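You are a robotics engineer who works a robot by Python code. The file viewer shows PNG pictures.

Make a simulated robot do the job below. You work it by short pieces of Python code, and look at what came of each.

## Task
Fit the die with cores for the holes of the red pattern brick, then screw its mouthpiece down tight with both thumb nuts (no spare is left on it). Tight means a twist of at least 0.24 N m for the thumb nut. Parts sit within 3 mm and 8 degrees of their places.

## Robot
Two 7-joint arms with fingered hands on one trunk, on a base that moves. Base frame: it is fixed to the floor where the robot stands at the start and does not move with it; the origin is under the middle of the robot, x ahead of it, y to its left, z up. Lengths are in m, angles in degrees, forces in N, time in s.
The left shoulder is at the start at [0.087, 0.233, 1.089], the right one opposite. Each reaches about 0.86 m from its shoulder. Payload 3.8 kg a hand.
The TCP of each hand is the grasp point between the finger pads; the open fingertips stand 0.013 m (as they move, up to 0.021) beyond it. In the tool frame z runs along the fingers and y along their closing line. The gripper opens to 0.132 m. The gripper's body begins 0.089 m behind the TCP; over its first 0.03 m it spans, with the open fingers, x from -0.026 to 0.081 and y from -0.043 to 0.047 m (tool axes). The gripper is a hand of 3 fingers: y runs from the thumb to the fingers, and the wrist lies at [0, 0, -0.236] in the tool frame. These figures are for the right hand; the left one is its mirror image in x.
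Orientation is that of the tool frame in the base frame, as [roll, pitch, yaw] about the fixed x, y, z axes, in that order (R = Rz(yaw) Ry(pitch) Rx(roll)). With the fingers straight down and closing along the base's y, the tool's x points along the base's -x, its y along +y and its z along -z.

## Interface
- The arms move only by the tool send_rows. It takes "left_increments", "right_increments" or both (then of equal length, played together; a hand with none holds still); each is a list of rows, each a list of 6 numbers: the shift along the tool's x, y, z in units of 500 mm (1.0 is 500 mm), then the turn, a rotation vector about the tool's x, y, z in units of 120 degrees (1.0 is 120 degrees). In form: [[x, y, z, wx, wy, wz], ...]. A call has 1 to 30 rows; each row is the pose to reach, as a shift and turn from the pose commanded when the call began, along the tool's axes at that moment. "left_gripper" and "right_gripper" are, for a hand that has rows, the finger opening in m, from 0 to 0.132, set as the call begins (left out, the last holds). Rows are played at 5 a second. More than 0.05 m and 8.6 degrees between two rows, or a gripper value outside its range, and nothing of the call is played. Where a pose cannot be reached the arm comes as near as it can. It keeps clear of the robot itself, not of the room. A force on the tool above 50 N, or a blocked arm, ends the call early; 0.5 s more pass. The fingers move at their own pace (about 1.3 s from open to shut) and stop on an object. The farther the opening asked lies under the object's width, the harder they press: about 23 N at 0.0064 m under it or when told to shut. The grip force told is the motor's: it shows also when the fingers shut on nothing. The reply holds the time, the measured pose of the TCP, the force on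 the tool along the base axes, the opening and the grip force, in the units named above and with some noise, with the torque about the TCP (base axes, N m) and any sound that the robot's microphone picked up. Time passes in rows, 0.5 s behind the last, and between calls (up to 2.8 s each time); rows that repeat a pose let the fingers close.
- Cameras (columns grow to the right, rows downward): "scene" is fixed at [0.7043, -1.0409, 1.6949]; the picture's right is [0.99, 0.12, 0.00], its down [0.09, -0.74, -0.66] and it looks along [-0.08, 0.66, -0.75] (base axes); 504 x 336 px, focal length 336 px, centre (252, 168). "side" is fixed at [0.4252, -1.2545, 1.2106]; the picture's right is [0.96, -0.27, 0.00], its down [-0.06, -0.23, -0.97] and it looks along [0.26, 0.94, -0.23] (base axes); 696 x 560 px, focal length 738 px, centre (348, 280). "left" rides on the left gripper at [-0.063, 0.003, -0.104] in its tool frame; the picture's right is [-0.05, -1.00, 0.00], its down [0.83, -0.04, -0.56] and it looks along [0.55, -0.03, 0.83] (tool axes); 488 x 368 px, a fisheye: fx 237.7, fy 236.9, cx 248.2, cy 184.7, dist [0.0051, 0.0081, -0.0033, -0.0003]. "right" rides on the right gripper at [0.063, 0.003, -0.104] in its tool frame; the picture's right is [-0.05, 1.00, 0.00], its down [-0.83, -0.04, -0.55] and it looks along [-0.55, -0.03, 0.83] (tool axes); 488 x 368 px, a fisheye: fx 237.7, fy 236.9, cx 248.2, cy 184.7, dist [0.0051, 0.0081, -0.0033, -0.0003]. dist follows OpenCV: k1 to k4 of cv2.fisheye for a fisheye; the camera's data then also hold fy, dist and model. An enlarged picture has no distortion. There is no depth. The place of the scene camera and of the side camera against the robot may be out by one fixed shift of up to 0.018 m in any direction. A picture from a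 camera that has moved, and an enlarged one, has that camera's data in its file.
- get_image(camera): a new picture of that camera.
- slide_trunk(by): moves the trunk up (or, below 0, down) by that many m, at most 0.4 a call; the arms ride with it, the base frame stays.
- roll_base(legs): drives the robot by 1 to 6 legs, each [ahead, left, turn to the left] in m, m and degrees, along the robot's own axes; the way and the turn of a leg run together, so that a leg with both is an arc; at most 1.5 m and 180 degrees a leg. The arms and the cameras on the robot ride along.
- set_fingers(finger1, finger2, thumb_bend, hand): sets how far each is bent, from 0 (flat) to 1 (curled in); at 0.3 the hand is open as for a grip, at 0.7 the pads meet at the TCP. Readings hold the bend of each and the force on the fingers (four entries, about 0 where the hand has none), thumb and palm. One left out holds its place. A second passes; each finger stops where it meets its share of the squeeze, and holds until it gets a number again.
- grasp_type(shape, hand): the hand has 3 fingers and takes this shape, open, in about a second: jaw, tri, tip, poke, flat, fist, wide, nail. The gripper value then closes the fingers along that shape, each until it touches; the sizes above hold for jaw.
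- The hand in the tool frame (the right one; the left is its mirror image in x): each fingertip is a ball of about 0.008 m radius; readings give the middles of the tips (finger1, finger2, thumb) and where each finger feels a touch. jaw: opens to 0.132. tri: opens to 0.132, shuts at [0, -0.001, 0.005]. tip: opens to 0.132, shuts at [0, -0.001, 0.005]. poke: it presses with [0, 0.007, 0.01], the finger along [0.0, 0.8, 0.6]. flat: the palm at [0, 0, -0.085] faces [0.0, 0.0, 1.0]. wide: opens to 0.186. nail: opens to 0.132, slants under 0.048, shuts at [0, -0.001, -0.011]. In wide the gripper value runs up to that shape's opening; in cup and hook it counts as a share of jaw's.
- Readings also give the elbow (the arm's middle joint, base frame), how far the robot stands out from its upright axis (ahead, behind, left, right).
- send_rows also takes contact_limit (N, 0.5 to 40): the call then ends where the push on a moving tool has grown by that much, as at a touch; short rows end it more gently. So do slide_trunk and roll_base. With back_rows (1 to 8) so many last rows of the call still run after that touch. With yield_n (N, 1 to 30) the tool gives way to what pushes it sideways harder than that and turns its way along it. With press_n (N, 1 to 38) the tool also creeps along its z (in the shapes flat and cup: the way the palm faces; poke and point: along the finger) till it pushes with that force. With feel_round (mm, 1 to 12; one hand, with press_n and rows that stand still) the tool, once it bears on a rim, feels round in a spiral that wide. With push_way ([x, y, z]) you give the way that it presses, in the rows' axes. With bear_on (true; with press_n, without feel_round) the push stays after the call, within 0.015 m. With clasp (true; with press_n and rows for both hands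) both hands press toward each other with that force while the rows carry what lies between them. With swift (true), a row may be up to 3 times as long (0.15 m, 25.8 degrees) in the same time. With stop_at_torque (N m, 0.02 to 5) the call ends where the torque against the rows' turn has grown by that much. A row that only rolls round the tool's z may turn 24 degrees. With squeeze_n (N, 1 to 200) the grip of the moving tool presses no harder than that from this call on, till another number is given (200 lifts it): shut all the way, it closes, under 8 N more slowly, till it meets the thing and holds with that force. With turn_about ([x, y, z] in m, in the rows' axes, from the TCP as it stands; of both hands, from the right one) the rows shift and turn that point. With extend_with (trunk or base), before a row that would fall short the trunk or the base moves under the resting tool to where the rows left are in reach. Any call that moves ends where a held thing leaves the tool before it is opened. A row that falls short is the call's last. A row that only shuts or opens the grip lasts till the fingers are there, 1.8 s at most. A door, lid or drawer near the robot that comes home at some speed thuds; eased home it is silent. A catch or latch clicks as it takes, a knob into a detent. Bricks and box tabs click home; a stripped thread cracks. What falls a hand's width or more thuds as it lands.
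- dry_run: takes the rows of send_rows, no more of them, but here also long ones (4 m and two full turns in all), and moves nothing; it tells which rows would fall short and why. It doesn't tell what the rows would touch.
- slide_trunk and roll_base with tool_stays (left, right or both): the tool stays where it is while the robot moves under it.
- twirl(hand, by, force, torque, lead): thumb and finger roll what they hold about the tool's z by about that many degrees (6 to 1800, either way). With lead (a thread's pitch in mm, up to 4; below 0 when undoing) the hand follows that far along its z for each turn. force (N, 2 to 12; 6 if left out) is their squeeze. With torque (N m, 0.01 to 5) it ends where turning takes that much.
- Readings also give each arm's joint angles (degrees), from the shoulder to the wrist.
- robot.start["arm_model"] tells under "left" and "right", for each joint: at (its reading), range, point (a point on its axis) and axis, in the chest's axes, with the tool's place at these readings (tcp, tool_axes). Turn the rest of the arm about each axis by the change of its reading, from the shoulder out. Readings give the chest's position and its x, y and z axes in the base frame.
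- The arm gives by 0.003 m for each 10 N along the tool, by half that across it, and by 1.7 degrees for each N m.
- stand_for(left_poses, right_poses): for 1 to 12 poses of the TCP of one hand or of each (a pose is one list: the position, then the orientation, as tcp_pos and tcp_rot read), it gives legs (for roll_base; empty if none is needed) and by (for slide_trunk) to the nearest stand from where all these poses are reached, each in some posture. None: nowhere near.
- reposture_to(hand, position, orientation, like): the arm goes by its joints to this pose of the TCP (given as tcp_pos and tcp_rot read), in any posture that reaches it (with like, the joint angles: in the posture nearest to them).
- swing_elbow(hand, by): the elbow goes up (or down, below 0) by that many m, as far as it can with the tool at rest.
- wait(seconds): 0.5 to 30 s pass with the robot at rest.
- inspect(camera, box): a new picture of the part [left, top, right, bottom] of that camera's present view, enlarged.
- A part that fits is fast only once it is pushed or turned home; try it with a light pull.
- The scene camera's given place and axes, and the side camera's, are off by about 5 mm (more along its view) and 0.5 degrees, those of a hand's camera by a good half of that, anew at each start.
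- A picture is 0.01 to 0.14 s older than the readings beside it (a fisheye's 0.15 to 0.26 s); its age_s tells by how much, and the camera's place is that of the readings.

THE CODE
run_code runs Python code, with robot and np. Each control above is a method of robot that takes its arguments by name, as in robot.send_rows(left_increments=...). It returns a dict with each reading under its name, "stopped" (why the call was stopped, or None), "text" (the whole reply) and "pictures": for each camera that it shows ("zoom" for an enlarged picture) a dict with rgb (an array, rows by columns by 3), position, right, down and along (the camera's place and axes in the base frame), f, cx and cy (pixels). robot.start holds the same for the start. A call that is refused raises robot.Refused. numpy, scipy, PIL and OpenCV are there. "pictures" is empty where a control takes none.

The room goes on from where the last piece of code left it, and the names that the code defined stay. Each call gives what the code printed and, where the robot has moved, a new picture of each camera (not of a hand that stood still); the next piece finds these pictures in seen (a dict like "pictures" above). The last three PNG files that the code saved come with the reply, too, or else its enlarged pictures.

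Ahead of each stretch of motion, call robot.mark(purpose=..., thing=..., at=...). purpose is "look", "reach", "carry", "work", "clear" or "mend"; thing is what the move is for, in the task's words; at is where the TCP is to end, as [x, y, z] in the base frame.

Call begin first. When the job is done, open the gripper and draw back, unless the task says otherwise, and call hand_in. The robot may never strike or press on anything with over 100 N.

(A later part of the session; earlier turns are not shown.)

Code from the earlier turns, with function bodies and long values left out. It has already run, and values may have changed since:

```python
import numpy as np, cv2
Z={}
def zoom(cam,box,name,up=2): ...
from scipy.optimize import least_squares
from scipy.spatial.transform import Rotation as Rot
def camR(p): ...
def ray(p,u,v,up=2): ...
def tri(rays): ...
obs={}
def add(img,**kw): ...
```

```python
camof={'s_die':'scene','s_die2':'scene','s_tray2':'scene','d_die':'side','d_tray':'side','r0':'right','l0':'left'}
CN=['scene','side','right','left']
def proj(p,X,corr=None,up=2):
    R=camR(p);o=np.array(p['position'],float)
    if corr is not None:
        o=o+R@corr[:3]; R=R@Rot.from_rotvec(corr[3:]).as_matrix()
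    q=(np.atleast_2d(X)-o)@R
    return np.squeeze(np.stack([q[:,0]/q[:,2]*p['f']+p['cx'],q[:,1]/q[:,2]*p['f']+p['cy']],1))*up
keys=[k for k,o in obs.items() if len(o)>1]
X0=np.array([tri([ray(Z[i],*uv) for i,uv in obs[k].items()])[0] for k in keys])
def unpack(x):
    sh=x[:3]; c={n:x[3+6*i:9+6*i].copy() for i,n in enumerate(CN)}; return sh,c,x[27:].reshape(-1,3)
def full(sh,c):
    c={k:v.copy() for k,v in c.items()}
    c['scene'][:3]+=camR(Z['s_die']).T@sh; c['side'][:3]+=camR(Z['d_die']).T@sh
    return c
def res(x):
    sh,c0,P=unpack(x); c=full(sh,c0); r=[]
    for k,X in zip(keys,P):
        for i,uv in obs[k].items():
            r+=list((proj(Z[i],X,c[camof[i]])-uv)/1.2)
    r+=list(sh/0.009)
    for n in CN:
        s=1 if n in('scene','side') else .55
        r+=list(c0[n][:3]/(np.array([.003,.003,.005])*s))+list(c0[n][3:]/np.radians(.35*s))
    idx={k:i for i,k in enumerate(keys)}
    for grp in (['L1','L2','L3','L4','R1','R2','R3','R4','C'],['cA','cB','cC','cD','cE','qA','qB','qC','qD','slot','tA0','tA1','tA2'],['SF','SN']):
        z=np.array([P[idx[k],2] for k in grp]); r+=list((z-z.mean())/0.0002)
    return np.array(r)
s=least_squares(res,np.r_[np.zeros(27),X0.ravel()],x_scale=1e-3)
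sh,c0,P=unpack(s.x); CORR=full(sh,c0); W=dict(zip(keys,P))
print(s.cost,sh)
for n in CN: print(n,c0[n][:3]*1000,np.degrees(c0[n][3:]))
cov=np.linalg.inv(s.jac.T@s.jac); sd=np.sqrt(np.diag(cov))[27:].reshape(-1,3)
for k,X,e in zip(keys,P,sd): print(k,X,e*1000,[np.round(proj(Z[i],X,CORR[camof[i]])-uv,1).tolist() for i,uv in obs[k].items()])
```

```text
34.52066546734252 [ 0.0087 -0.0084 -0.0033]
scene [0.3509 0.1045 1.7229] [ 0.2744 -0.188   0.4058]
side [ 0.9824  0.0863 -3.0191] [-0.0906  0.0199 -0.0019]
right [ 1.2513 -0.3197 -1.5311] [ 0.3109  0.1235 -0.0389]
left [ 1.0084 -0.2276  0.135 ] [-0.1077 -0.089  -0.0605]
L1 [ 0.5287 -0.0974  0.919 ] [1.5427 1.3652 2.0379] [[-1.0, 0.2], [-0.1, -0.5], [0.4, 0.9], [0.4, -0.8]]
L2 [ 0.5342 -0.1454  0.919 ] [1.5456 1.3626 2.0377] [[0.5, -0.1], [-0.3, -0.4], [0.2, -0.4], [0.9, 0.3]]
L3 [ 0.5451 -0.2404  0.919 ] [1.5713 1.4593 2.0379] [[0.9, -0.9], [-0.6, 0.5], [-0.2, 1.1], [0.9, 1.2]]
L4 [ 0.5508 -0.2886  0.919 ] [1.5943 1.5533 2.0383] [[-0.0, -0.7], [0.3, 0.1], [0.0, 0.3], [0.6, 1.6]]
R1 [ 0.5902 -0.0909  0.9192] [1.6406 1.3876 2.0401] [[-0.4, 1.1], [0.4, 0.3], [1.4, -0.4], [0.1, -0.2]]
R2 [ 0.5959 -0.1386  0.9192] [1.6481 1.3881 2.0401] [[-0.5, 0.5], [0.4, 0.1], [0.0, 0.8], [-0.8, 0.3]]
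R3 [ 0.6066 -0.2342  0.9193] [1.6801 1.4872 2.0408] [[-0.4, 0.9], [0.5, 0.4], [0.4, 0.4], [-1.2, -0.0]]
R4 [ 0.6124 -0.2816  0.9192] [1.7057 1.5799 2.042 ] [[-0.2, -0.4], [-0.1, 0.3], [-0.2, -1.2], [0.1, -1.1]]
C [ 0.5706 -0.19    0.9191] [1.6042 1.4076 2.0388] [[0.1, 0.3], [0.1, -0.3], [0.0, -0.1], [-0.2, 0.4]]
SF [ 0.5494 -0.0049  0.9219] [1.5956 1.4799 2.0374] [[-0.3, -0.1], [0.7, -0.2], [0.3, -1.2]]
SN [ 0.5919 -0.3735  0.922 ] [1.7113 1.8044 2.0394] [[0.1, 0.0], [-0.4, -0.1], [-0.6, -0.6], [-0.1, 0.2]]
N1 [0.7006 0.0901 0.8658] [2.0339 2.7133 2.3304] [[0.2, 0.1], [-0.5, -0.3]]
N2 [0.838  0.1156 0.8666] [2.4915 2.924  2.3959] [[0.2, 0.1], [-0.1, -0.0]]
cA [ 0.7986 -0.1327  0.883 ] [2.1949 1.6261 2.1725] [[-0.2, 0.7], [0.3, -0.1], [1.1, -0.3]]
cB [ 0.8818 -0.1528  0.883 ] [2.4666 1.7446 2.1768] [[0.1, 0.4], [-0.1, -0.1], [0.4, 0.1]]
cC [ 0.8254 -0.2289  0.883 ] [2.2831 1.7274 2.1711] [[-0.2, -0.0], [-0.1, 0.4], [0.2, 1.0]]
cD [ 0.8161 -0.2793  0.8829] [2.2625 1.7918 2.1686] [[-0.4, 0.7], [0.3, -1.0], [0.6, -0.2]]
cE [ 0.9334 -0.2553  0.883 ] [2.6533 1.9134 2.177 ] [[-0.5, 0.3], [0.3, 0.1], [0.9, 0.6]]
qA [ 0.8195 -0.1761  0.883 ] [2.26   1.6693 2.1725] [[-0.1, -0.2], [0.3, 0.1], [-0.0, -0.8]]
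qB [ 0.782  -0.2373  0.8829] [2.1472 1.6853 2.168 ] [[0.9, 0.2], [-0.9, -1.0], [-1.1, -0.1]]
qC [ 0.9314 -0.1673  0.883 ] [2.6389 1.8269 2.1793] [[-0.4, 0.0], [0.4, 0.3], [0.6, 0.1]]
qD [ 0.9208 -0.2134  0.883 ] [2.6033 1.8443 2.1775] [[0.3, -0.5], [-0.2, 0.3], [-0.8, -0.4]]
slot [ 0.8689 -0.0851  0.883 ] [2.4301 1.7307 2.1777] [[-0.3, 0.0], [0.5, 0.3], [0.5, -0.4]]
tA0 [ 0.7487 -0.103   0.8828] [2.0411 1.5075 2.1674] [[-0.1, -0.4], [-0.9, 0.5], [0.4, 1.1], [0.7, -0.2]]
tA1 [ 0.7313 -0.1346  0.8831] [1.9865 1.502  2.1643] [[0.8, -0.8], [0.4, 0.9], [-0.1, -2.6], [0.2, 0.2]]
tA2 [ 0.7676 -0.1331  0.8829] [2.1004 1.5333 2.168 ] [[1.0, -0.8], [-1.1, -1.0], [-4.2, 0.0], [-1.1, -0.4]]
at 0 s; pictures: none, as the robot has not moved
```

```python
camof.update(d_mouth='side',d_brick='side',s_brick='scene',s_brick2='scene',s_tray='scene')
def cray(i,u,v,up=2):
    p=Z[i];corr=CORR[camof[i]];R=camR(p);o=np.array(p['position'])+R@corr[:3];R=R@Rot.from_rotvec(corr[3:]).as_matrix()
    d=R@np.array([(u/up-p['cx'])/p['f'],(v/up-p['cy'])/p['f'],1.]);return o,d/np.linalg.norm(d)
def onz(i,u,v,z,up=2):
    o,d=cray(i,u,v,up);return o+d*(z-o[2])/d[2]
def vert(i,u,v,xy,up=2):
    o,d=cray(i,u,v,up);t=((np.array(xy[:2])-o[:2])@d[:2])/(d[:2]@d[:2]);return o+d*t
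def T2(*a):
    X,e=tri([cray(*b) for b in a]);return X,np.round(np.array(e)*1000,1)
print('peg base L4',vert('d_die',640,626,W['L4']+[0,-.005,0]), 'post w',np.linalg.norm(vert('d_die',581,632,W['L4'])-vert('d_die',694,632,W['L4'])))
print('peg w',np.linalg.norm(vert('s_die2',565,520,W['R4'])-vert('s_die2',600,520,W['R4'])))
print('stud base',vert('d_die',961,748,W['SN']),'w',np.linalg.norm(vert('d_die',929,680,W['SN'])-vert('d_die',992,680,W['SN'])))
print('core cD bottom',vert('d_tray',698,785,W['cD']-[.004,.012,0]))
for k,(a,b,v) in dict(cA=(388,491,475),cB=(712,814,472),cC=(608,717,566),cD=(642,757,629),cE=(1055,1165,562)).items():
    print(k,np.linalg.norm(vert('d_tray',a,v,W[k])-vert('d_tray',b,v,W[k])))
sq=dict(qA=[(380,260),(452,286),(418,334),(345,306)],qB=[(275,396),(323,446),(254,475),(207,424)],qC=[(761,267),(839,289),(818,341),(739,319)],qD=[(784,380),(816,437),(737,448),(707,391)])
SQ={}
for k,v in sq.items():
    c=np.array([onz('s_tray2',*p,.883) for p in v]);e=np.roll(c,-1,0)-c;SQ[k]=c
    print(k,c.mean(0),np.linalg.norm(e,axis=1),np.degrees(np.arctan2(e[:,1],e[:,0]))%90)
c=np.array([onz('s_tray2',*p,.883) for p in [(465,103),(659,102),(495,79),(625,77),(495,128),(630,126)]]);print('slot',c)
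print('nut w',np.linalg.norm(vert('d_die',992,240,W['N1'])-vert('d_die',1130,236,W['N1'])),vert('d_die',1061,291,W['N1']),vert('d_die',1061,319,W['N1']),'neck',np.linalg.norm(vert('d_die',1023,315,W['N1'])-vert('d_die',1100,315,W['N1'])))
# mouthpiece
M={}
M['h1']=T2(('s_brick',2*96,2*80),('d_mouth',117,681));M['h2']=T2(('s_brick',2*405.5,2*98),('d_mouth',1213,524))
M['c1']=T2(('s_brick',2*139.5,2*22),('d_mouth',211,498));M['c2']=T2(('s_brick',2*366,2*34.5),('d_mouth',985,404));M['c3']=T2(('s_brick',2*125,2*127),('d_mouth',335,692))
for k,v in M.items():print(k,v)
print('mouth bottom',vert('d_mouth',337,808,M['c3'][0]))
print('die corner',T2(('s_die',2*163,2*240),('d_die',416,742)),T2(('s_die',2*315.5,2*240),('d_die',1347,627)))
print('brick',T2(('s_brick2',53,73),('d_brick',41,615)),T2(('s_brick2',943,538),('d_brick',1338,680)))
```

```text
peg base L4 [ 0.5506 -0.2935  0.8985] post w 0.019284587516526244
peg w 0.009571283551966878
stud base [ 0.5917 -0.3735  0.899 ] w 0.010056164638674567
core cD bottom [ 0.812  -0.2913  0.8483]
cA 0.02717080300729
cB 0.02684455620456543
cC 0.026742206058566052
cD 0.026980651529936197
cE 0.026747149758029255
qA [ 0.8194 -0.1764  0.883 ] [0.0226 0.0235 0.0229 0.023 ] [66.921  64.9748 65.7167 64.1013]
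qB [ 0.7819 -0.2374  0.883 ] [0.023  0.0233 0.023  0.0231] [36.5404 35.404  36.0466 35.2965]
qC [ 0.9316 -0.1672  0.883 ] [0.023  0.0239 0.0229 0.0241] [72.2801 71.4508 72.896  71.5012]
qD [ 0.9206 -0.2136  0.883 ] [0.0233 0.0232 0.0231 0.023 ] [18.5167 17.0268 17.917  17.4265]
slot [[ 0.8397 -0.0883  0.883 ]
 [ 0.8983 -0.0814  0.883 ]
 [ 0.849  -0.076   0.883 ]
 [ 0.8885 -0.0708  0.883 ]
 [ 0.8486 -0.0989  0.883 ]
 [ 0.8891 -0.0935  0.883 ]]
nut w 0.03309195039363092 [0.7005 0.0901 0.8519] [0.7004 0.0901 0.845 ] neck 0.01851726839367003
h1 (array([ 0.5318, -0.538 ,  0.8557]), array([0.2, 0.2]))
h2 (array([ 0.9014, -0.5215,  0.8564]), array([0., 0.]))
c1 (array([ 0.5741, -0.4628,  0.8786]), array([0.1, 0.1]))
c2 (array([ 0.8531, -0.4494,  0.8779]), array([0.6, 0.6]))
c3 (array([ 0.5811, -0.6093,  0.8791]), array([0., 0.]))
mouth bottom [ 0.5813 -0.6093  0.8447]
die corner (array([ 0.5079, -0.3425,  0.8976]), array([0., 0.])) (array([ 0.6671, -0.3258,  0.8983]), array([0.5, 0.5]))
brick (array([ 0.6034, -0.6692,  0.911 ]), array([0.3, 0.3])) (array([ 0.8606, -0.7741,  0.9109]), array([0., 0.]))
at 0 s; pictures: none, as the robot has not moved
```

```python
S0=robot.start['pictures']
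def fray(p,u,v):
    K=np.array([[p['f'],0,p['cx']],[0,p['fy'],p['cy']],[0,0,1.]])
    x=(u-p['cx'])/p['f'];y=(v-p['cy'])/p['fy'];td=np.hypot(x,y);k=p['dist'];t=td
    for _ in range(20): t=td/(1+k[0]*t**2+k[1]*t**4+k[2]*t**6+k[3]*t**8)
    d=np.array([np.sin(t)*x/td,np.sin(t)*y/td,np.cos(t)]);return np.array(p['position']),camR(p)@d
def pz(r,z):o,d=r;return o+d*(z-o[2])/d[2]
print('edge',[pz(fray(S0['left'],*q),.845) for q in [(150,175),(330,162),(440,161)]])
print('edge',[pz(fray(S0['right'],*q),.845) for q in [(62,165),(200,128),(400,105)]])
print('toes',pz(fray(S0['left'],240,166),0.03),pz(fray(S0['left'],292,165),0.03))
print('legs',pz(fray(S0['right'],370,72),0.0),pz(fray(S0['right'],168,100),0.0),pz(fray(S0['right'],112,118),0.0))
zoom('scene',[30,0,230,250],'s_robot')
zoom('left',[170,140,370,340],'l_robot',1)
poses=[[0.933,-0.167,0.875,180,0,180],[0.92,-0.21,0.875,180,0,180],[0.53,-0.097,0.93,180,0,-83],[0.55,-0.29,0.93,180,0,-83],[0.717,-0.53,0.87,180,0,180],[0.57,-0.19,0.96,180,0,-83],[0.592,-0.3735,0.93,180,0,180]]
print(robot.stand_for(right_poses=poses)['text'])
print(robot.stand_for(right_poses=poses+[[0.838,0.1156,0.86,180,0,180]])['text'])
print(robot.stand_for(right_poses=poses,left_poses=[[0.838,0.1156,0.86,180,0,180],[0.549,0,0.93,180,0,180]])['text'])
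```

```text
edge [array([0.3339, 0.2752, 0.845 ]), array([ 0.3788, -0.0596,  0.845 ]), array([ 0.4063, -0.3326,  0.845 ])]
edge [array([ 0.4677, -0.8499,  0.845 ]), array([ 0.4115, -0.4215,  0.845 ]), array([0.3609, 0.0283, 0.845 ])]
toes [-0.0965  0.1105  0.03  ] [-0.073  -0.1868  0.03  ]
legs [0.3794 0.3835 0.    ] [ 0.5162 -0.7891  0.    ] [ 0.5734 -1.1953  0.    ]
s_robot {'f': 451.2, 'cx': 338.7, 'cy': 225.8, 'rgb': (336, 504, 3)}
l_robot {'f': 455.6, 'cx': 182.9, 'cy': 96.5, 'rgb': (488, 488, 3)}
legs: [[0.15, -0.15, 0.0], [0.0, 0.0, 60.0]]
by: -0.1
legs: [[0.15, -0.15, 0.0], [0.0, 0.0, 60.0]]
by: -0.1
legs: None
by: None
at 0 s; pictures: scene, side, s_robot.png, l_robot.png
```

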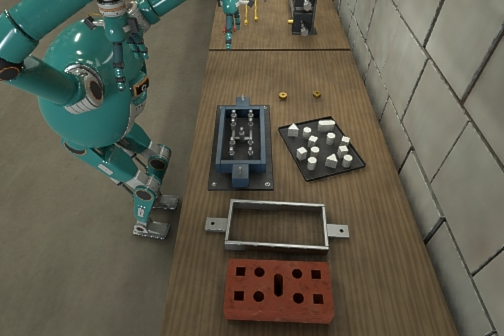

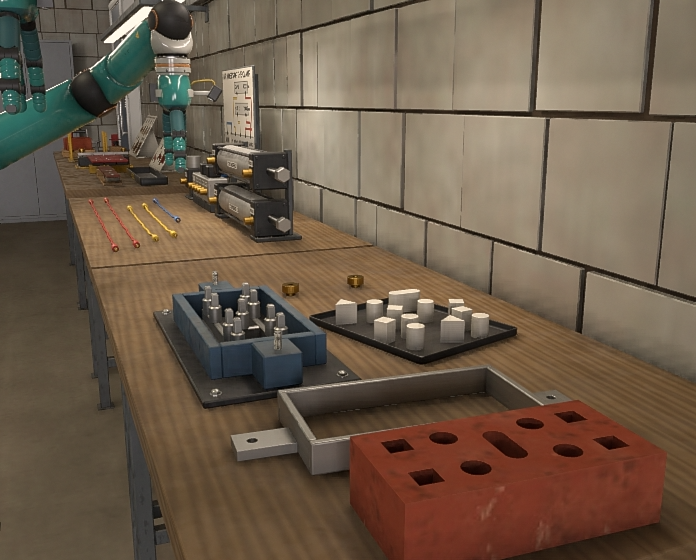

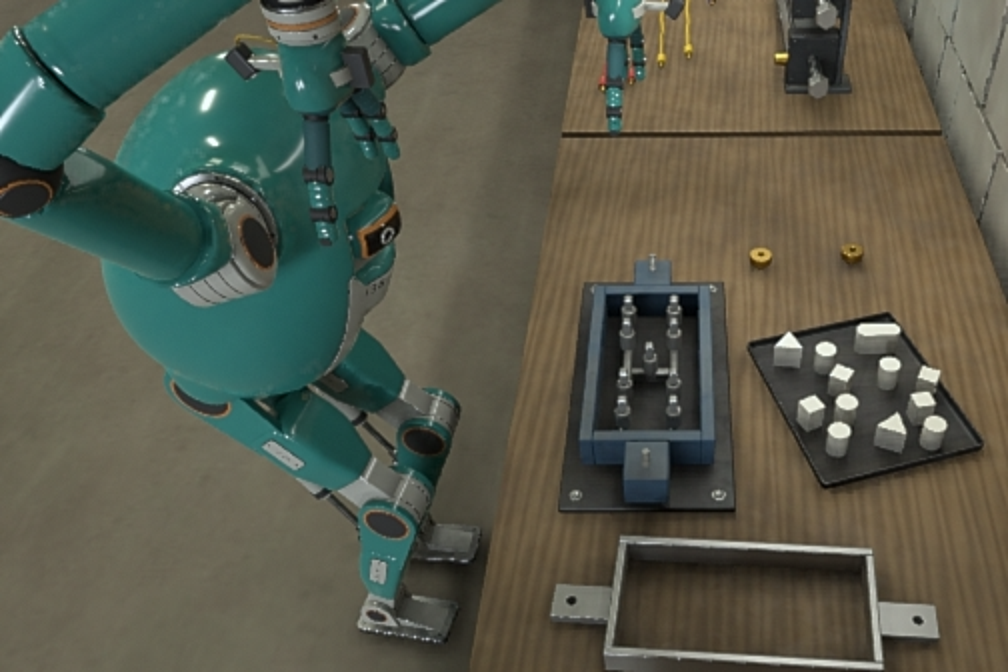

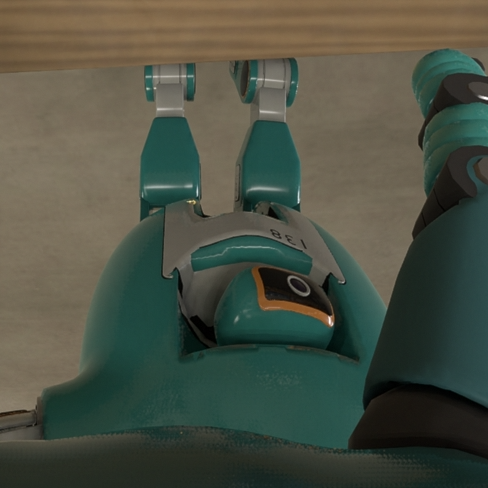

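```python
camof.update(s_robot='scene',l_robot='left')
print('face',tri([cray('s_robot',388,236),cray('l_robot',299,286,1)]))
sil=[cray('s_robot',*q) for q in [(103,230),(110,280),(135,325),(180,366),(230,387),(280,394),(320,378),(350,345),(385,280),(392,180),(385,140),(130,120),(165,80),(210,57)]]+[cray('l_robot',*q,1) for q in [(164,215),(130,235),(100,275),(85,330),(330,225),(360,265),(385,310),(240,208)]]
def er(x):
    c=np.array([x[0],0,x[1]]);A=np.diag(1/x[2:5])@Rot.from_euler('y',x[5]).as_matrix().T;r=[]
    for o,d in sil:
        o2=A@(o-c);d2=A@d;d2/=np.linalg.norm(d2);r.append(np.linalg.norm(np.cross(o2,d2))-1)
    return np.r_[r,(x[5]-.467)*.2]
e=least_squares(er,[0,1,.2,.22,.3,.467]);print(e.x,e.fun)
ELL=e.x
u,v=np.meshgrid(np.linspace(0,2*np.pi,100),np.linspace(0,np.pi,200))
EP=(np.stack([np.cos(u)*np.sin(v),np.sin(u)*np.sin(v),np.cos(v)],-1).reshape(-1,3)*ELL[2:5])@Rot.from_euler('y',ELL[5]).as_matrix().T+[ELL[0],0,ELL[1]]
for zt in (.85,.9,.95,1.0):
    Q=EP[EP[:,2]<zt];print(zt,[round(float((Q[:,:2]@[np.cos(a),-np.sin(a)]).max()),3) for a in np.radians([0,15,30,45,60,90])])
print('knee',tri([cray('s_robot',410,490),cray('l_robot',268,75,1)]))
AM=robot.start['arm_model']
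def fk(side,q):
    m=AM[side];R=np.eye(3);t=np.zeros(3);pts=[]
    for i in range(7):
        a=np.array(m['axis'][i]);p=np.array(m['point'][i]);pts.append(R@p+t)
        Ri=Rot.from_rotvec(a/np.linalg.norm(a)*np.radians(q[i]-m['at'][i])).as_matrix()
        t=R@(p-Ri@p)+t;R=R@Ri
    return R@np.array(m['tcp'])+t,R@np.array(m['tool_axes']).T,np.array(pts)
CP=np.array(robot.start['chest position']);CA=np.array(robot.start['chest axes']).T
p,R,pts=fk('right',AM['right']['at']);print(CP+CA@p,CA@R,CP+pts@CA.T)
print(np.linalg.norm(pts[3]-pts[1]),np.linalg.norm(pts[5]-pts[3]))
```

```text
face (array([ 0.178 , -0.034 ,  0.9481]), [np.float64(0.0014854890097987848), np.float64(0.0014854890097988338)])
[-0.0404  0.91    0.1919  0.2046  0.2767  0.4552] [ 0.0014  0.0146 -0.0039 -0.0227 -0.0166  0.0408  0.041  -0.0096 -0.0284 -0.0136  0.0241  0.0014 -0.0006 -0.0096 -0.0175  0.0118  0.0061 -0.0391  0.0747
  0.0165 -0.0172 -0.0731 -0.0024]
0.85 [0.142, 0.144, 0.15, 0.159, 0.171, 0.199]
0.9 [0.159, 0.161, 0.165, 0.173, 0.183, 0.204]
0.95 [0.168, 0.17, 0.173, 0.179, 0.186, 0.205]
1.0 [0.171, 0.172, 0.174, 0.179, 0.186, 0.205]
knee (array([ 0.1112, -0.0922,  0.4439]), [np.float64(0.00043363359005663094), np.float64(0.0004336335900566556)])
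[ 0.3082 -0.3132  1.2132] [[-1.      0.0005  0.0011]
 [ 0.0005  1.      0.0002]
 [-0.0011  0.0002 -1.    ]] [[ 0.0585 -0.1743  1.0649]
 [ 0.0731 -0.2417  1.0633]
 [ 0.0689 -0.3084  1.1332]
 [ 0.0817 -0.4507  1.3104]
 [ 0.1549 -0.4194  1.3705]
 [ 0.308  -0.3132  1.4495]
 [ 0.308  -0.3132  1.3945]]
0.32375022779914764 0.2990983450305267
at 0 s; pictures: none, as the robot has not moved
```

```python
def Rdown(psi):
    a=np.radians(psi);y=np.array([np.cos(a),np.sin(a),0]);z=np.array([0,0,-1.]);return np.stack([np.cross(y,z),y,z],1)
def rpy(R): return Rot.from_matrix(R).as_euler('xyz',degrees=True).tolist()
RNG=np.array(AM['right']['range'])
_ax={s:np.array(AM[s]['axis'])/np.linalg.norm(AM[s]['axis'],axis=1)[:,None] for s in AM}
def rod(a,t):
    K=np.array([[0,-a[2],a[1]],[a[2],0,-a[0]],[-a[1],a[0],0]]);return np.eye(3)+np.sin(t)*K+(1-np.cos(t))*K@K
def fkj(side,q):
    m=AM[side];R=np.eye(3);t=np.zeros(3);pts=[];ax=[]
    for i in range(7):
        a=_ax[side][i];p=np.array(m['point'][i]);pts.append(R@p+t);ax.append(R@a)
        Ri=rod(a,np.radians(q[i]-m['at'][i]));t=R@(p-Ri@p)+t;R=R@Ri
    P=R@np.array(m['tcp'])+t;pts=np.array(pts);ax=np.array(ax)
    return P,R@np.array(m['tool_axes']).T,pts,np.r_[np.cross(ax,P-pts).T,ax.T]
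def ik(side,p,R,q0,cp,ca,n=60):
    pc=ca.T@(np.array(p)-cp);Rc=ca.T@R;q=np.array(q0,float)
    for it in range(n):
        P,Rr,pts,J=fkj(side,q);e=np.r_[pc-P,Rot.from_matrix(Rc@Rr.T).as_rotvec()]
        Ji=J.T@np.linalg.inv(J@J.T+1e-4*np.eye(6))
        g=np.exp(-(q-RNG[:,0])/12)-np.exp(-(RNG[:,1]-q)/12)
        dq=Ji@e+(np.eye(7)-Ji@J)@g*(.25 if it<n-8 else 0)
        dq*=min(1,.3/np.abs(dq).max());q=np.clip(q+np.degrees(dq),RNG[:,0],RNG[:,1])
    return q,np.linalg.norm(e[:3])+.1*np.linalg.norm(e[3:]),cp+ca@pts[3]
def stance(x,y,h,dz=0):
    Rz=Rot.from_euler('z',h,degrees=True).as_matrix();return Rz@CP+[x,y,dz],Rz@CA
tests=dict(qC=([.9316,-.167,.875],72),qC2=([.9316,-.167,.91],72),qD=([.9206,-.2136,.875],17.7),slot=([.869,-.085,.875],97),L1=([.529,-.097,.925],6.6),L4=([.551,-.289,.925],6.6),L3=([.545,-.24,.96],6.6),R2=([.596,-.139,.925],6.6),C=([.57,-.19,.925],96.6))
for st in [(.19,-.05,25,0),(.19,-.05,35,0),(.19,-.15,35,0),(.17,-.15,45,0),(.17,-.15,45,-.1),(.18,-.05,35,-.1),(.15,-.15,60,-.1)]:
    cp,ca=stance(*st);print(st,'shoulder',cp+ca@np.array(AM['right']['point'][1]))
    for k,(p,psi) in tests.items():
        q,e,el=ik('right',p,Rdown(psi),[90,70,-20,90,-30,90,60],cp,ca);print('  ',k,np.round(q),round(e,4),np.round(el,2))
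```

```text
(0.19, -0.05, 25, 0) shoulder [ 0.3584 -0.2382  1.0633]
   qC [107.  72. -77.  60. -82.  89. 145.] 0.0 [ 0.68 -0.32  1.11]
   qC2 [113.  73. -82.  59. -79.  91. 144.] 0.0 [ 0.67 -0.32  1.13]
   qD [ 100.   79.  -69.   66.  -84.   91. -162.] 0.0 [ 0.66 -0.36  1.11]
   slot [111.  71. -81.  77. -81.  87. 139.] 0.0 [ 0.68 -0.31  1.12]
   L1 [106.  81. -52. 144. -68.  93. -67.] 0.0364 [ 0.65 -0.37  1.14]
   L4 [ -39.   84.   84.  144.  -69.   97. -116.] 0.0187 [ 0.43 -0.56  1.11]
   L3 [ -23.   96.   80.  144.  -59.  100. -102.] 0.0102 [ 0.49 -0.53  1.13]
   R2 [ 89.  94. -41. 142. -71.  94. -89.] 0.0 [ 0.61 -0.44  1.13]
   C [ 47. 132. -10. 144. -56.  65. 160.] 0.0216 [ 0.48 -0.45  1.27]
(0.19, -0.05, 35, 0) shoulder [ 0.3885 -0.206   1.0633]
   qC [-43. 137.  42.  60. -49.  72. 136.] 0.0 [ 0.67 -0.29  1.18]
   qC2 [-39. 136.  43.  59. -51.  77. 137.] 0.0 [ 0.66 -0.29  1.19]
   qD [  82.   96.  -56.   75.  -81.   88. -161.] 0.0 [ 0.67 -0.37  1.12]
   slot [ 95.  88. -65.  88. -83.  89. 142.] 0.0 [ 0.69 -0.32  1.11]
   L1 [ 79.  93. -21. 144. -62.  96. -64.] 0.0776 [ 0.67 -0.37  1.12]
   L4 [ -47.   64.   93.  144.  -68.  101. -122.] 0.045 [ 0.4  -0.54  1.09]
   L3 [ -42.   78.  100.  144.  -57.  103. -105.] 0.0429 [ 0.48 -0.52  1.11]
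   R2 [ -4. 103.  50. 143. -68.  92. -90.] 0.0 [ 0.6  -0.44  1.14]
   C [ 91. 141. -54. 144. -59.  74. 158.] 0.0886 [ 0.47 -0.47  1.23]
(0.19, -0.15, 35, 0) shoulder [ 0.3885 -0.306   1.0633]
   qC [103.  78. -73.  67. -83.  89. 156.] 0.0 [ 0.71 -0.37  1.11]
   qC2 [111.  79. -80.  65. -80.  91. 155.] 0.0 [ 0.71 -0.36  1.13]
   qD [  97.   85.  -67.   74.  -83.   89. -151.] 0.0 [ 0.7  -0.41  1.11]
   slot [109.  74. -80.  79. -81.  87. 147.] 0.0 [ 0.71 -0.34  1.12]
   L1 [116.  74. -65. 144. -71.  89. -54.] 0.0 [ 0.71 -0.34  1.16]
   L4 [-32.  90.  82. 144. -65.  96. -93.] 0.0599 [ 0.54 -0.59  1.12]
   L3 [  7. 104.  55. 144. -54.  96. -80.] 0.0331 [ 0.61 -0.53  1.15]
   R2 [101.  89. -53. 141. -72.  93. -73.] 0.0 [ 0.69 -0.42  1.14]
   C [ 31. 143.   5. 144. -49.  55. 170.] 0.0163 [ 0.53 -0.44  1.32]
(0.17, -0.15, 45, 0) shoulder [ 0.3926 -0.2692  1.0633]
   qC [-41. 135.  36.  58. -46.  72. 141.] 0.0 [ 0.68 -0.31  1.19]
   qC2 [-37. 135.  37.  57. -48.  77. 142.] 0.0 [ 0.68 -0.31  1.2 ]
   qD [  77.   99.  -54.   75.  -79.   87. -154.] 0.0 [ 0.69 -0.4   1.12]
   slot [ 92.  88. -62.  83. -83.  90. 146.] 0.0 [ 0.71 -0.34  1.11]
   L1 [ 96.  88. -43. 144. -68.  94. -55.] 0.0345 [ 0.71 -0.34  1.13]
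   L4 [ -44.   71.   93.  144.  -65.   99. -101.] 0.0679 [ 0.5  -0.58  1.1 ]
   L3 [-33.  88.  94. 144. -56. 101. -84.] 0.0451 [ 0.59 -0.53  1.12]
   R2 [ 37. 111.   7. 141. -66.  85. -81.] 0.0 [ 0.65 -0.43  1.18]
   C [ 62. 144. -29. 144. -52.  60. 167.] 0.0676 [ 0.52 -0.46  1.3 ]
(0.17, -0.15, 45, -0.1) shoulder [ 0.3926 -0.2692  0.9633]
   qC [-31. 135.  39.  52. -50.  87. 141.] 0.0 [ 0.67 -0.31  1.11]
   qC2 [-30. 137.  41.  46. -50.  92. 139.] 0.0 [ 0.67 -0.3   1.12]
   qD [ 104.  100.  -69.   70.  -79.  100. -156.] 0.0 [ 0.68 -0.39  1.06]
   slot [119.  90. -83.  79. -76.  97. 144.] 0.0 [ 0.7  -0.33  1.07]
   L1 [125.  92. -55. 140. -50.  99. -59.] 0.0 [ 0.69 -0.34  1.09]
   L4 [-47.  80. 117. 143. -45. 110. -95.] 0.0 [ 0.54 -0.56  1.04]
   L3 [-12.  99.  95. 137. -38. 115. -74.] 0.0108 [ 0.62 -0.48  1.04]
   R2 [ 94. 106. -29. 134. -53. 104. -79.] 0.0 [ 0.66 -0.42  1.07]
   C [ 75. 141. -21. 140. -39.  83. 166.] 0.0 [ 0.51 -0.48  1.17]
(0.18, -0.05, 35, -0.1) shoulder [ 0.3785 -0.206   0.9633]
   qC [116.  89. -81.  62. -79.  99. 143.] 0.0 [ 0.68 -0.31  1.06]
   qC2 [127.  88. -92.  58. -76. 101. 141.] 0.0 [ 0.67 -0.3   1.08]
   qD [ 107.   95.  -70.   67.  -81.  100. -165.] 0.0 [ 0.66 -0.35  1.05]
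   slot [121.  88. -84.  81. -75.  96. 138.] 0.0 [ 0.67 -0.31  1.07]
   L1 [113.  98. -38. 144. -45. 102. -69.] 0.0 [ 0.64 -0.36  1.08]
   L4 [ -51.   73.  115.  139.  -51.  112. -118.] 0.0 [ 0.43 -0.53  1.03]
   L3 [-40.  89. 117. 136. -43. 115. -99.] 0.0106 [ 0.52 -0.49  1.04]
   R2 [ 20. 106.  45. 132. -52. 106. -91.] 0.0 [ 0.6  -0.42  1.06]
   C [ 94. 138. -37. 141. -43.  92. 157.] 0.0 [ 0.46 -0.47  1.13]
(0.15, -0.15, 60, -0.1) shoulder [ 0.3959 -0.2075  0.9633]
   qC [ 24. 127. -30.  63. -43.  81. 135.] 0.0 [ 0.66 -0.29  1.13]
   qC2 [ 24. 128. -25.  58. -45.  87. 135.] 0.0 [ 0.66 -0.28  1.14]
   qD [  86.  123.  -71.   70.  -66.   91. -165.] 0.0 [ 0.66 -0.35  1.09]
   slot [ 34. 124. -21.  80. -56.  84. 133.] 0.0 [ 0.66 -0.3   1.13]
   L1 [  6. 103.  68. 140. -45. 108. -58.] 0.0 [ 0.68 -0.33  1.05]
   L4 [137.  42.  58. 143.  46.  92.  68.] 0.0 [0.61 0.   1.13]
   L3 [140.  28.  53. 142.  37.  96.  80.] 0.0 [0.54 0.05 1.14]
   R2 [-45.  89. 108. 134. -54. 109. -82.] 0.0 [ 0.64 -0.41  1.05]
   C [120. 147. -56. 144. -46. 106. 172.] 0.0152 [ 0.56 -0.46  1.06]
at 0 s; pictures: none, as the robot has not moved
```

```python
nn=np.array([np.cos(np.radians(6.6)),np.sin(np.radians(6.6))]);tt=np.array([-nn[1],nn[0]])
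tests=dict(qC=([.9316,-.167,.90],72),qD=([.9206,-.2136,.90],17.7),L1=([.529,-.097,.925],6.6),L2=([.534,-.145,.925],6.6),L4=([.551,-.289,.925],6.6),L3=([.545,-.24,.925],6.6),C=([.57,-.19,.925],96.6))
for dz in (0,-.05):
  for h,n in ((6.6,.195),(15,.19),(20,.18),(25,.16)):
    for t in (-.16,-.08,0.0):
        b=nn*n+tt*t;cp,ca=stance(b[0],b[1],h,dz);out=[]
        for k,(p,psi) in tests.items():
            q,e,el=ik('right',p,Rdown(psi),[100,80,-60,90,-70,90,-60 if psi<10 else (150 if psi>50 else -160)],cp,ca,40);out.append('%s %3d/%3d%s'%(k,q[3],q[5],'!%.0f'%(e*1000) if e>.002 else ''))
        print(dz,h,np.round(b,3),' '.join(out))
```

```text
0 6.6 [ 0.212 -0.137] qC  23/ 93!15 qD  29/ 93 L1 124/ 84 L2 131/ 85 L4 143/ 90 L3 141/ 88 C 131/ 56
0 6.6 [ 0.203 -0.057] qC  17/ 94!5 qD  34/ 93!3 L1 135/ 86 L2 140/ 87 L4 143/ 89 L3 144/ 91!3 C 137/ 77
0 6.6 [0.194 0.022] qC  16/ 94!6 qD  28/ 94!21 L1 142/ 89 L2 144/ 90 L4 138/ 80 L3 142/ 85 C 138/ 88
0 15 [ 0.207 -0.137] qC  36/ 92 qD  51/ 91 L1 131/ 85 L2 138/ 86 L4 144/ 91!35 L3 144/ 90!23 C 137/ 57!11
0 15 [ 0.198 -0.058] qC  43/ 91 qD  52/ 92 L1 141/ 87 L2 144/ 90!16 L4 144/ 78!30 L3 144/ 87!36 C 143/ 82!5
0 15 [0.189 0.022] qC  41/ 91 qD  48/ 93!6 L1 144/ 91!28 L2 144/ 89!36 L4 142/ 80 L3 144/ 77!20 C 143/ 84
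0 20 [ 0.197 -0.138] qC  44/ 91 qD  55/ 91 L1 134/ 86 L2 140/ 87 L4 144/ 87!46 L3 144/ 91!36 C 140/ 64!17
0 20 [ 0.188 -0.059] qC  48/ 91 qD  56/ 92 L1 144/ 89 L2 144/ 91!30 L4 144/ 76!42 L3 144/ 79!50 C 144/ 86!11
0 20 [0.179 0.021] qC  46/ 91 qD  51/ 93!5 L1 144/ 91!40 L2 144/ 83!48 L4 142/ 84 L3 144/ 79!28 C 144/ 78
0 25 [ 0.177 -0.141] qC  43/ 91 qD  55/ 91 L1 135/ 87 L2 141/ 88 L4 144/ 79!46 L3 144/ 90!36 C 141/ 74!21
0 25 [ 0.168 -0.061] qC  47/ 91 qD  55/ 92 L1 144/ 90!7 L2 144/ 91!31 L4 144/ 79!34 L3 144/ 76!49 C 144/ 86!5
0 25 [0.159 0.018] qC  44/ 91 qD  49/ 93!10 L1 144/ 88!39 L2 144/ 77!49 L4 141/ 86!9 L3 144/ 83!17 C 143/ 76
-0.05 6.6 [ 0.212 -0.137] qC  26/ 97!21 qD  20/ 98!3 L1 121/ 87 L2 128/ 88 L4 140/ 93 L3 137/ 91 C 128/ 68
-0.05 6.6 [ 0.203 -0.057] qC  21/ 98!12 qD  27/ 98!9 L1 132/ 88 L2 136/ 90 L4 139/ 95 L3 140/ 95 C 134/ 82
-0.05 6.6 [0.194 0.022] qC  21/ 98!12 qD  19/ 98!30 L1 138/ 92 L2 140/ 94 L4 134/ 89 L3 138/ 93 C 135/ 93
-0.05 15 [ 0.207 -0.137] qC  30/ 96 qD  47/ 95 L1 128/ 87 L2 134/ 89 L4 144/ 95!6 L3 143/ 93 C 134/ 69!7
-0.05 15 [ 0.198 -0.058] qC  38/ 95 qD  49/ 96 L1 138/ 90 L2 142/ 92 L4 143/ 87 L3 144/ 94!6 C 139/ 87
-0.05 15 [0.189 0.022] qC  36/ 96 qD  44/ 98!10 L1 143/ 94 L2 144/ 95!7 L4 138/ 90 L3 142/ 87 C 139/ 92
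-0.05 20 [ 0.197 -0.138] qC  39/ 95 qD  52/ 95 L1 130/ 88 L2 137/ 90 L4 144/ 94!14 L3 144/ 94!7 C 137/ 73!12
-0.05 20 [ 0.188 -0.059] qC  44/ 95 qD  53/ 96 L1 140/ 91 L2 144/ 94 L4 144/ 87!6 L3 144/ 88!13 C 141/ 91!2
-0.05 20 [0.179 0.021] qC  42/ 95 qD  48/ 98!8 L1 144/ 95!11 L2 144/ 92!14 L4 138/ 94 L3 143/ 90 C 139/ 86
-0.05 25 [ 0.177 -0.141] qC  39/ 95 qD  51/ 95 L1 132/ 89 L2 138/ 91 L4 144/ 89!10 L3 144/ 95!7 C 137/ 80!15
-0.05 25 [ 0.168 -0.061] qC  43/ 95 qD  51/ 96 L1 141/ 93 L2 144/ 95!3 L4 144/ 90 L3 144/ 86!11 C 140/ 93
-0.05 25 [0.159 0.018] qC  39/ 96 qD  45/ 98!13 L1 144/ 94!9 L2 144/ 86!11 L4 137/ 98 L3 142/ 93 C 139/ 85
at 0 s; pictures: none, as the robot has not moved
```

```python
def circ(c,r,n=48):a=np.linspace(0,2*np.pi,n,endpoint=False);return np.array(c[:2])+r*np.stack([np.cos(a),np.sin(a)],1)
def poly(c,n=12):
    c=np.array(c)[:,:2];return np.concatenate([np.linspace(c[i],c[(i+1)%len(c)],n) for i in range(len(c))])
OUT={k:circ(W[k],.0135) for k in ['cA','cB','cC','cD','cE']}
OUT.update({k:poly(v) for k,v in SQ.items()})
OUT['tA']=poly([W['tA0'],W['tA1'],W['tA2']]);OUT['tB']=poly([onz('s_tray2',*p,.883) for p in [(649,475),(556,534),(688,568)]])
ds=np.array([np.cos(np.radians(7.4)),np.sin(np.radians(7.4))]);OUT['slot']=np.concatenate([circ(W['slot'][:2]+s*ds,.0113) for s in np.linspace(-.0182,.0182,7)])
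def clear(k,psi,gone=(),w=None):
    w=w or (.037 if k[0]=='c' else .035)
    R=Rdown(psi)[:2,:2];c=W[k][:2];tips=np.array([[.012,w/2+.008],[-.012,w/2+.008],[0,-w/2-.009]])@R.T+c
    O=np.concatenate([v for n,v in OUT.items() if n!=k and n not in gone])
    return np.linalg.norm(tips[:,None]-O[None],axis=2).min()-.008
for k,y in dict(qA=65.4,qB=35.8,qC=72,qD=17.7,slot=7.4).items():
    print(k,[(y+90*i,round(clear(k,y+90*i)*1000)) for i in range(1,4)])
for k in ['cA','cB','cC','cD']:
    print(k,[(p,round(clear(k,p)*1000)) for p in range(120,270,15)])
```

```text
qA [(155.4, 0), (245.4, 4), (335.4, 11)]
qB [(125.8, 6), (215.8, 2), (305.8, 8)]
qC [(162, 7), (252, 0), (342, 4)]
qD [(107.7, -4), (197.7, 7), (287.7, 0)]
slot [(97.4, 21), (187.4, 35), (277.4, 23)]
cA [(120, -3), (135, 1), (150, -4), (165, -3), (180, 3), (195, -3), (210, -5), (225, 3), (240, 8), (255, 2)]
cB [(120, 13), (135, 8), (150, 5), (165, 5), (180, 6), (195, 9), (210, 15), (225, 13), (240, 15), (255, 21)]
cC [(120, 1), (135, 5), (150, -1), (165, -5), (180, -7), (195, 0), (210, -4), (225, -7), (240, -1), (255, 4)]
cD [(120, 3), (135, 6), (150, 5), (165, 6), (180, 9), (195, 12), (210, 14), (225, 11), (240, 5), (255, 2)]
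at 0 s; pictures: none, as the robot has not moved
```

```python
import itertools,functools
opts=dict(qA=[155.4,245.4],qB=[125.8,215.8,305.8],qC=[162,252],qD=[107.7,197.7,287.7],slot=[277.4])
for k in ['cA','cB','cC','cD']:opts[k]=list(range(120,290,5))
@functools.lru_cache(None)
def best(k,gone):
    v=[(min(clear(k,p,gone),.014)-abs(p-186.6)*2e-5,p,clear(k,p,gone)) for p in opts[k]];return max(v)
resu=[]
for perm in itertools.permutations(['qA','qB','cA','cB','cC','cD','slot']):
    b=[best(k,frozenset(perm[:i])) for i,k in enumerate(perm)];resu.append((min(x[0] for x in b)+.2*sum(x[0] for x in b),perm,b))
resu.sort(key=lambda r:-r[0])
for r in resu[:8]:print([(k,x[1],round(x[2]*1000)) for k,x in zip(r[1],r[2])])
print([ (k,x[1],round(x[2]*1000)) for k,x in zip(*[r for r in resu if r[1][0]=='qB'][0][1:])])
g=frozenset(['qA','qB','cA','cB','cC','cD','slot'])
print(best('qC',g),best('qD',g),best('qC',g|{'qD'}),best('qD',g|{'qC'}))
```

```text
[('cB', 210, 15), ('cD', 210, 14), ('qB', 125.8, 19), ('cC', 185, 27), ('qA', 245.4, 16), ('cA', 250, 15), ('slot', 277.4, 51)]
[('cB', 210, 15), ('cD', 210, 14), ('qB', 125.8, 19), ('cC', 185, 27), ('qA', 245.4, 16), ('slot', 277.4, 44), ('cA', 250, 15)]
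[('cB', 210, 15), ('cD', 210, 14), ('qB', 125.8, 19), ('cC', 185, 27), ('slot', 277.4, 44), ('qA', 245.4, 16), ('cA', 250, 15)]
[('cB', 210, 15), ('cD', 210, 14), ('qB', 125.8, 19), ('slot', 277.4, 44), ('cC', 185, 27), ('qA', 245.4, 16), ('cA', 250, 15)]
[('cB', 210, 15), ('cD', 210, 14), ('slot', 277.4, 44), ('qB', 125.8, 19), ('cC', 185, 27), ('qA', 245.4, 16), ('cA', 250, 15)]
[('cB', 210, 15), ('slot', 277.4, 44), ('cD', 210, 14), ('qB', 125.8, 19), ('cC', 185, 27), ('qA', 245.4, 16), ('cA', 250, 15)]
[('cD', 210, 14), ('qB', 125.8, 19), ('cB', 210, 15), ('cC', 185, 27), ('qA', 245.4, 16), ('cA', 250, 15), ('slot', 277.4, 51)]
[('cD', 210, 14), ('qB', 125.8, 19), ('cB', 210, 15), ('cC', 185, 27), ('qA', 245.4, 16), ('slot', 277.4, 44), ('cA', 250, 15)]
[('qB', 305.8, 8), ('cB', 210, 15), ('cC', 185, 18), ('qA', 245.4, 16), ('cA', 250, 15), ('cD', 180, 14), ('slot', 277.4, 51)]
(0.013508000000000001, 162, np.float64(0.02638410821339396)) (np.float64(0.00650299059694753), 197.7, np.float64(0.00672499059694753)) (0.013508000000000001, 162, np.float64(0.06163274833182413)) (np.float64(0.00650299059694753), 197.7, np.float64(0.00672499059694753))
at 0 s; pictures: none, as the robot has not moved
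```

```python
LAST={'r':robot.start}
def show(r,side='right'):
    LAST['r']=r
    print('t',r['clock'],'stop:',r['stopped'],'| pos',r[side+'_tcp_pos'],'rot',r[side+'_tcp_rot'],'F',r[side+'_wrist_force'],'T',r[side+'_ft_torque'],'w',r[side+'_width'],'gf',r[side+'_grasp_force'])
    print('   tips',r[side+'_fingertips'],'ff',r[side+'_finger forces'],'q',r[side+'_joint angles'],'base',r['robot x, y, heading'],'chest',r['chest position'])
    ex=[l for l in r['text'].split('\n') if l and not l.startswith(('left_','right_','clock','trunk travel','robot x','stands out','chest'))]
    if ex:print('   ',ex)
    return r
def pose(r=None,side='right'):
    r=r or LAST['r'];return np.array(r[side+'_tcp_pos']),Rot.from_euler('xyz',r[side+'_tcp_rot'],degrees=True).as_matrix()
def psi_of(R):return np.degrees(np.arctan2(R[1,1],R[0,1]))%360
robot.mark(purpose='reach',thing='round core',at=[0.816,-0.279,0.875])
r=show(robot.roll_base(legs=[[0.107,-0.045,22]]))
print(r['text'])
```

```text
t 1.9 stop: None | pos [0.5154, -0.1993, 1.2139] rot [-180.0, 0.0, -158.2] F [-0.1, 0.1, 0.1] T [0.0, -0.01, -0.02] w 0.1319 gf 0.0
   tips [[0.0119, 0.0738, 0.0055], [-0.0115, 0.0742, 0.0047], [0.0007, -0.0754, 0.004]] ff [0.1, 0.1, 0.1, 0.0, 0.0, 0.0] q [42.7, 139.6, 22.4, 96.4, -33.1, 112.9, 124.8] base [0.1154, -0.0211, 21.9] chest [0.15, -0.0081, 1.0746]
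clock: 1.9
left_tcp_pos: [0.5444, 0.2504, 1.1092]
left_tcp_rot: [-179.9, -0.1, -158.2]
left_wrist_force: [-0.2, -0.2, -0.3]
left_ft_torque: [-0.04, 0.0, 0.05]
left_width: 0.132
left_grasp_force: 0.0
left_shape: jaw
left_bend: [0.3, 0.3, 0.3]
left_finger forces: [0.1, 0.0, 0.0, 0.0, 0.0, 0.1]
left_fingertips: [[-0.0114, 0.0732, 0.0053], [0.0123, 0.0737, 0.0052], [0.0008, -0.0753, 0.004]]
left_joint angles: [136.7, 53.2, -69.0, 81.5, -67.4, 110.8, -25.3]
left_elbow: [0.3241, 0.4178, 1.2289]
right_tcp_pos: [0.5154, -0.1993, 1.2139]
right_tcp_rot: [-180.0, 0.0, -158.2]
right_wrist_force: [-0.1, 0.1, 0.1]
right_ft_torque: [0.0, -0.01, -0.02]
right_width: 0.1319
right_grasp_force: 0.0
right_shape: jaw
right_bend: [0.3, 0.3, 0.3]
right_finger forces: [0.1, 0.1, 0.1, 0.0, 0.0, 0.0]
right_fingertips: [[0.0119, 0.0738, 0.0055], [-0.0115, 0.0742, 0.0047], [0.0007, -0.0754, 0.004]]
right_joint angles: [42.7, 139.6, 22.4, 96.4, -33.1, 112.9, 124.8]
right_elbow: [0.3581, -0.4127, 1.3107]
trunk travel left (down, up): [-0.375, 0.107]
robot x, y, heading: [0.1154, -0.0211, 21.9]
stands out: [0.591, 0.28, 0.401, 0.53]
chest position: [0.15, -0.0081, 1.0746]
chest axes: [[0.8286, 0.3321, -0.4507], [-0.3721, 0.9282, 0.0], [0.4184, 0.1677, 0.8927]]
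at 2 s; pictures: scene, right, left, side
```

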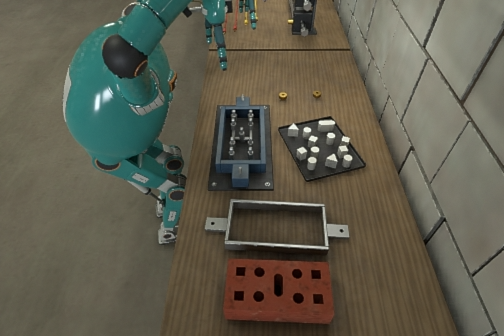

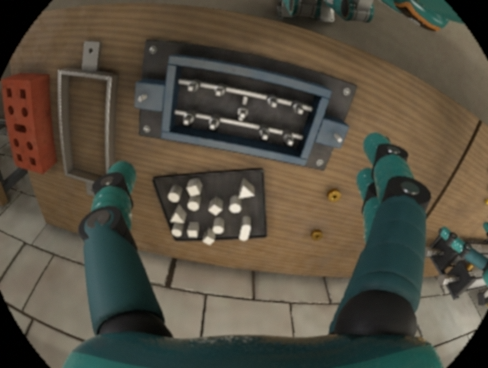

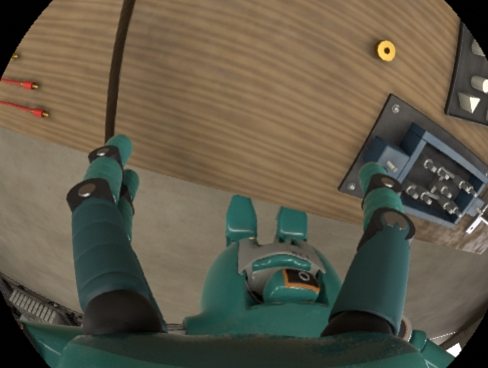

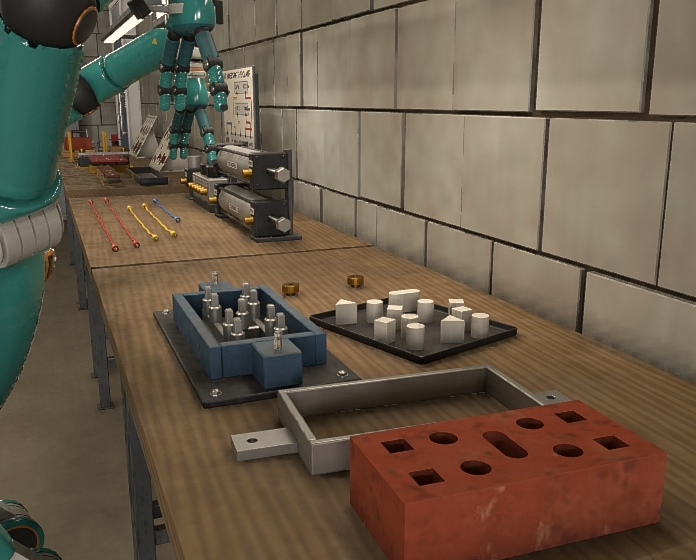

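```python
zoom('right',[165,45,325,175],'r1_die');zoom('right',[150,150,270,260],'r1_tray')
camof.update(r1_die='right',r1_tray='right')
def path(p0,R0,wps,v=0.036,wmax=7.5,blend=0.03,nmax=30,slow_end=True):
    """wps: list of (pos,R); returns poses on a corner-rounded path with eased speed"""
    Ps=[np.array(p0,float)]+[np.array(w[0],float) for w in wps];Rs=[R0]+[w[1] for w in wps]
    D=[];Q=[]
    acc=np.zeros(3)
    for i in range(len(Ps)-1):
        rv=Rot.from_matrix(Rs[i+1]@Rs[i].T).as_rotvec()
        n=max(2,int(max(np.linalg.norm(Ps[i+1]-Ps[i])/v,np.degrees(np.linalg.norm(rv))/wmax)*40))
        for s in np.arange(n)/n: D.append(np.r_[Ps[i]+s*(Ps[i+1]-Ps[i]),acc+s*rv])
        acc=acc+rv
    D.append(np.r_[Ps[-1],acc]);D=np.array(D)
    k=max(3,int(blend/v*80))
    D=np.r_[np.repeat(D[:1],k,0),D,np.repeat(D[-1:],k,0)]
    D=np.stack([np.convolve(D[:,j],np.ones(k)/k,'valid') for j in range(6)],1)
    n=min(nmax,max(1,int(np.ceil(len(D)/40))))
    idx=np.round(np.arange(1,n+1)/n*(len(D)-1)).astype(int)
    out=[(D[i,:3],Rot.from_rotvec(D[i,3:]).as_matrix()@R0) for i in idx];out[-1]=(Ps[-1],Rs[-1])
    return out
def rows(p0,R0,ps):
    return [np.r_[R0.T@(p-p0)/.5,np.degrees(Rot.from_matrix(R0.T@R).as_rotvec())/120].tolist() for p,R in ps]
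def plan(wps,**kw):
    p0,R0=pose();wps=[(p,Rdown(R) if np.isscalar(R) else R) for p,R in wps]
    return rows(p0,R0,path(p0,R0,wps,**kw))
def go(wps,grip=None,pk={},**kw):
    if grip is not None:kw['right_gripper']=grip
    return show(robot.send_rows(right_increments=plan(wps,**pk),**kw))
rw=plan([([.80,-.275,.99],205),([.816,-.279,.93],210)]);print(len(rw))
print(robot.dry_run(right_increments=rw)['text'])
```

```text
r1_die {'f': 613.0, 'cx': 254.4, 'cy': 471.0, 'rgb': (488, 488, 3)}
r1_tray {'f': 887.8, 'cx': 403.2, 'cy': 158.2, 'rgb': (488, 488, 3)}
16
every row is in reach
right fingertips at the last pose, as now bent (base frame): [[0.758, -0.327, 0.925], [0.746, -0.306, 0.925], [0.881, -0.242, 0.926]]
at 2 s; pictures: scene, side, r1_die.png, r1_tray.png
```

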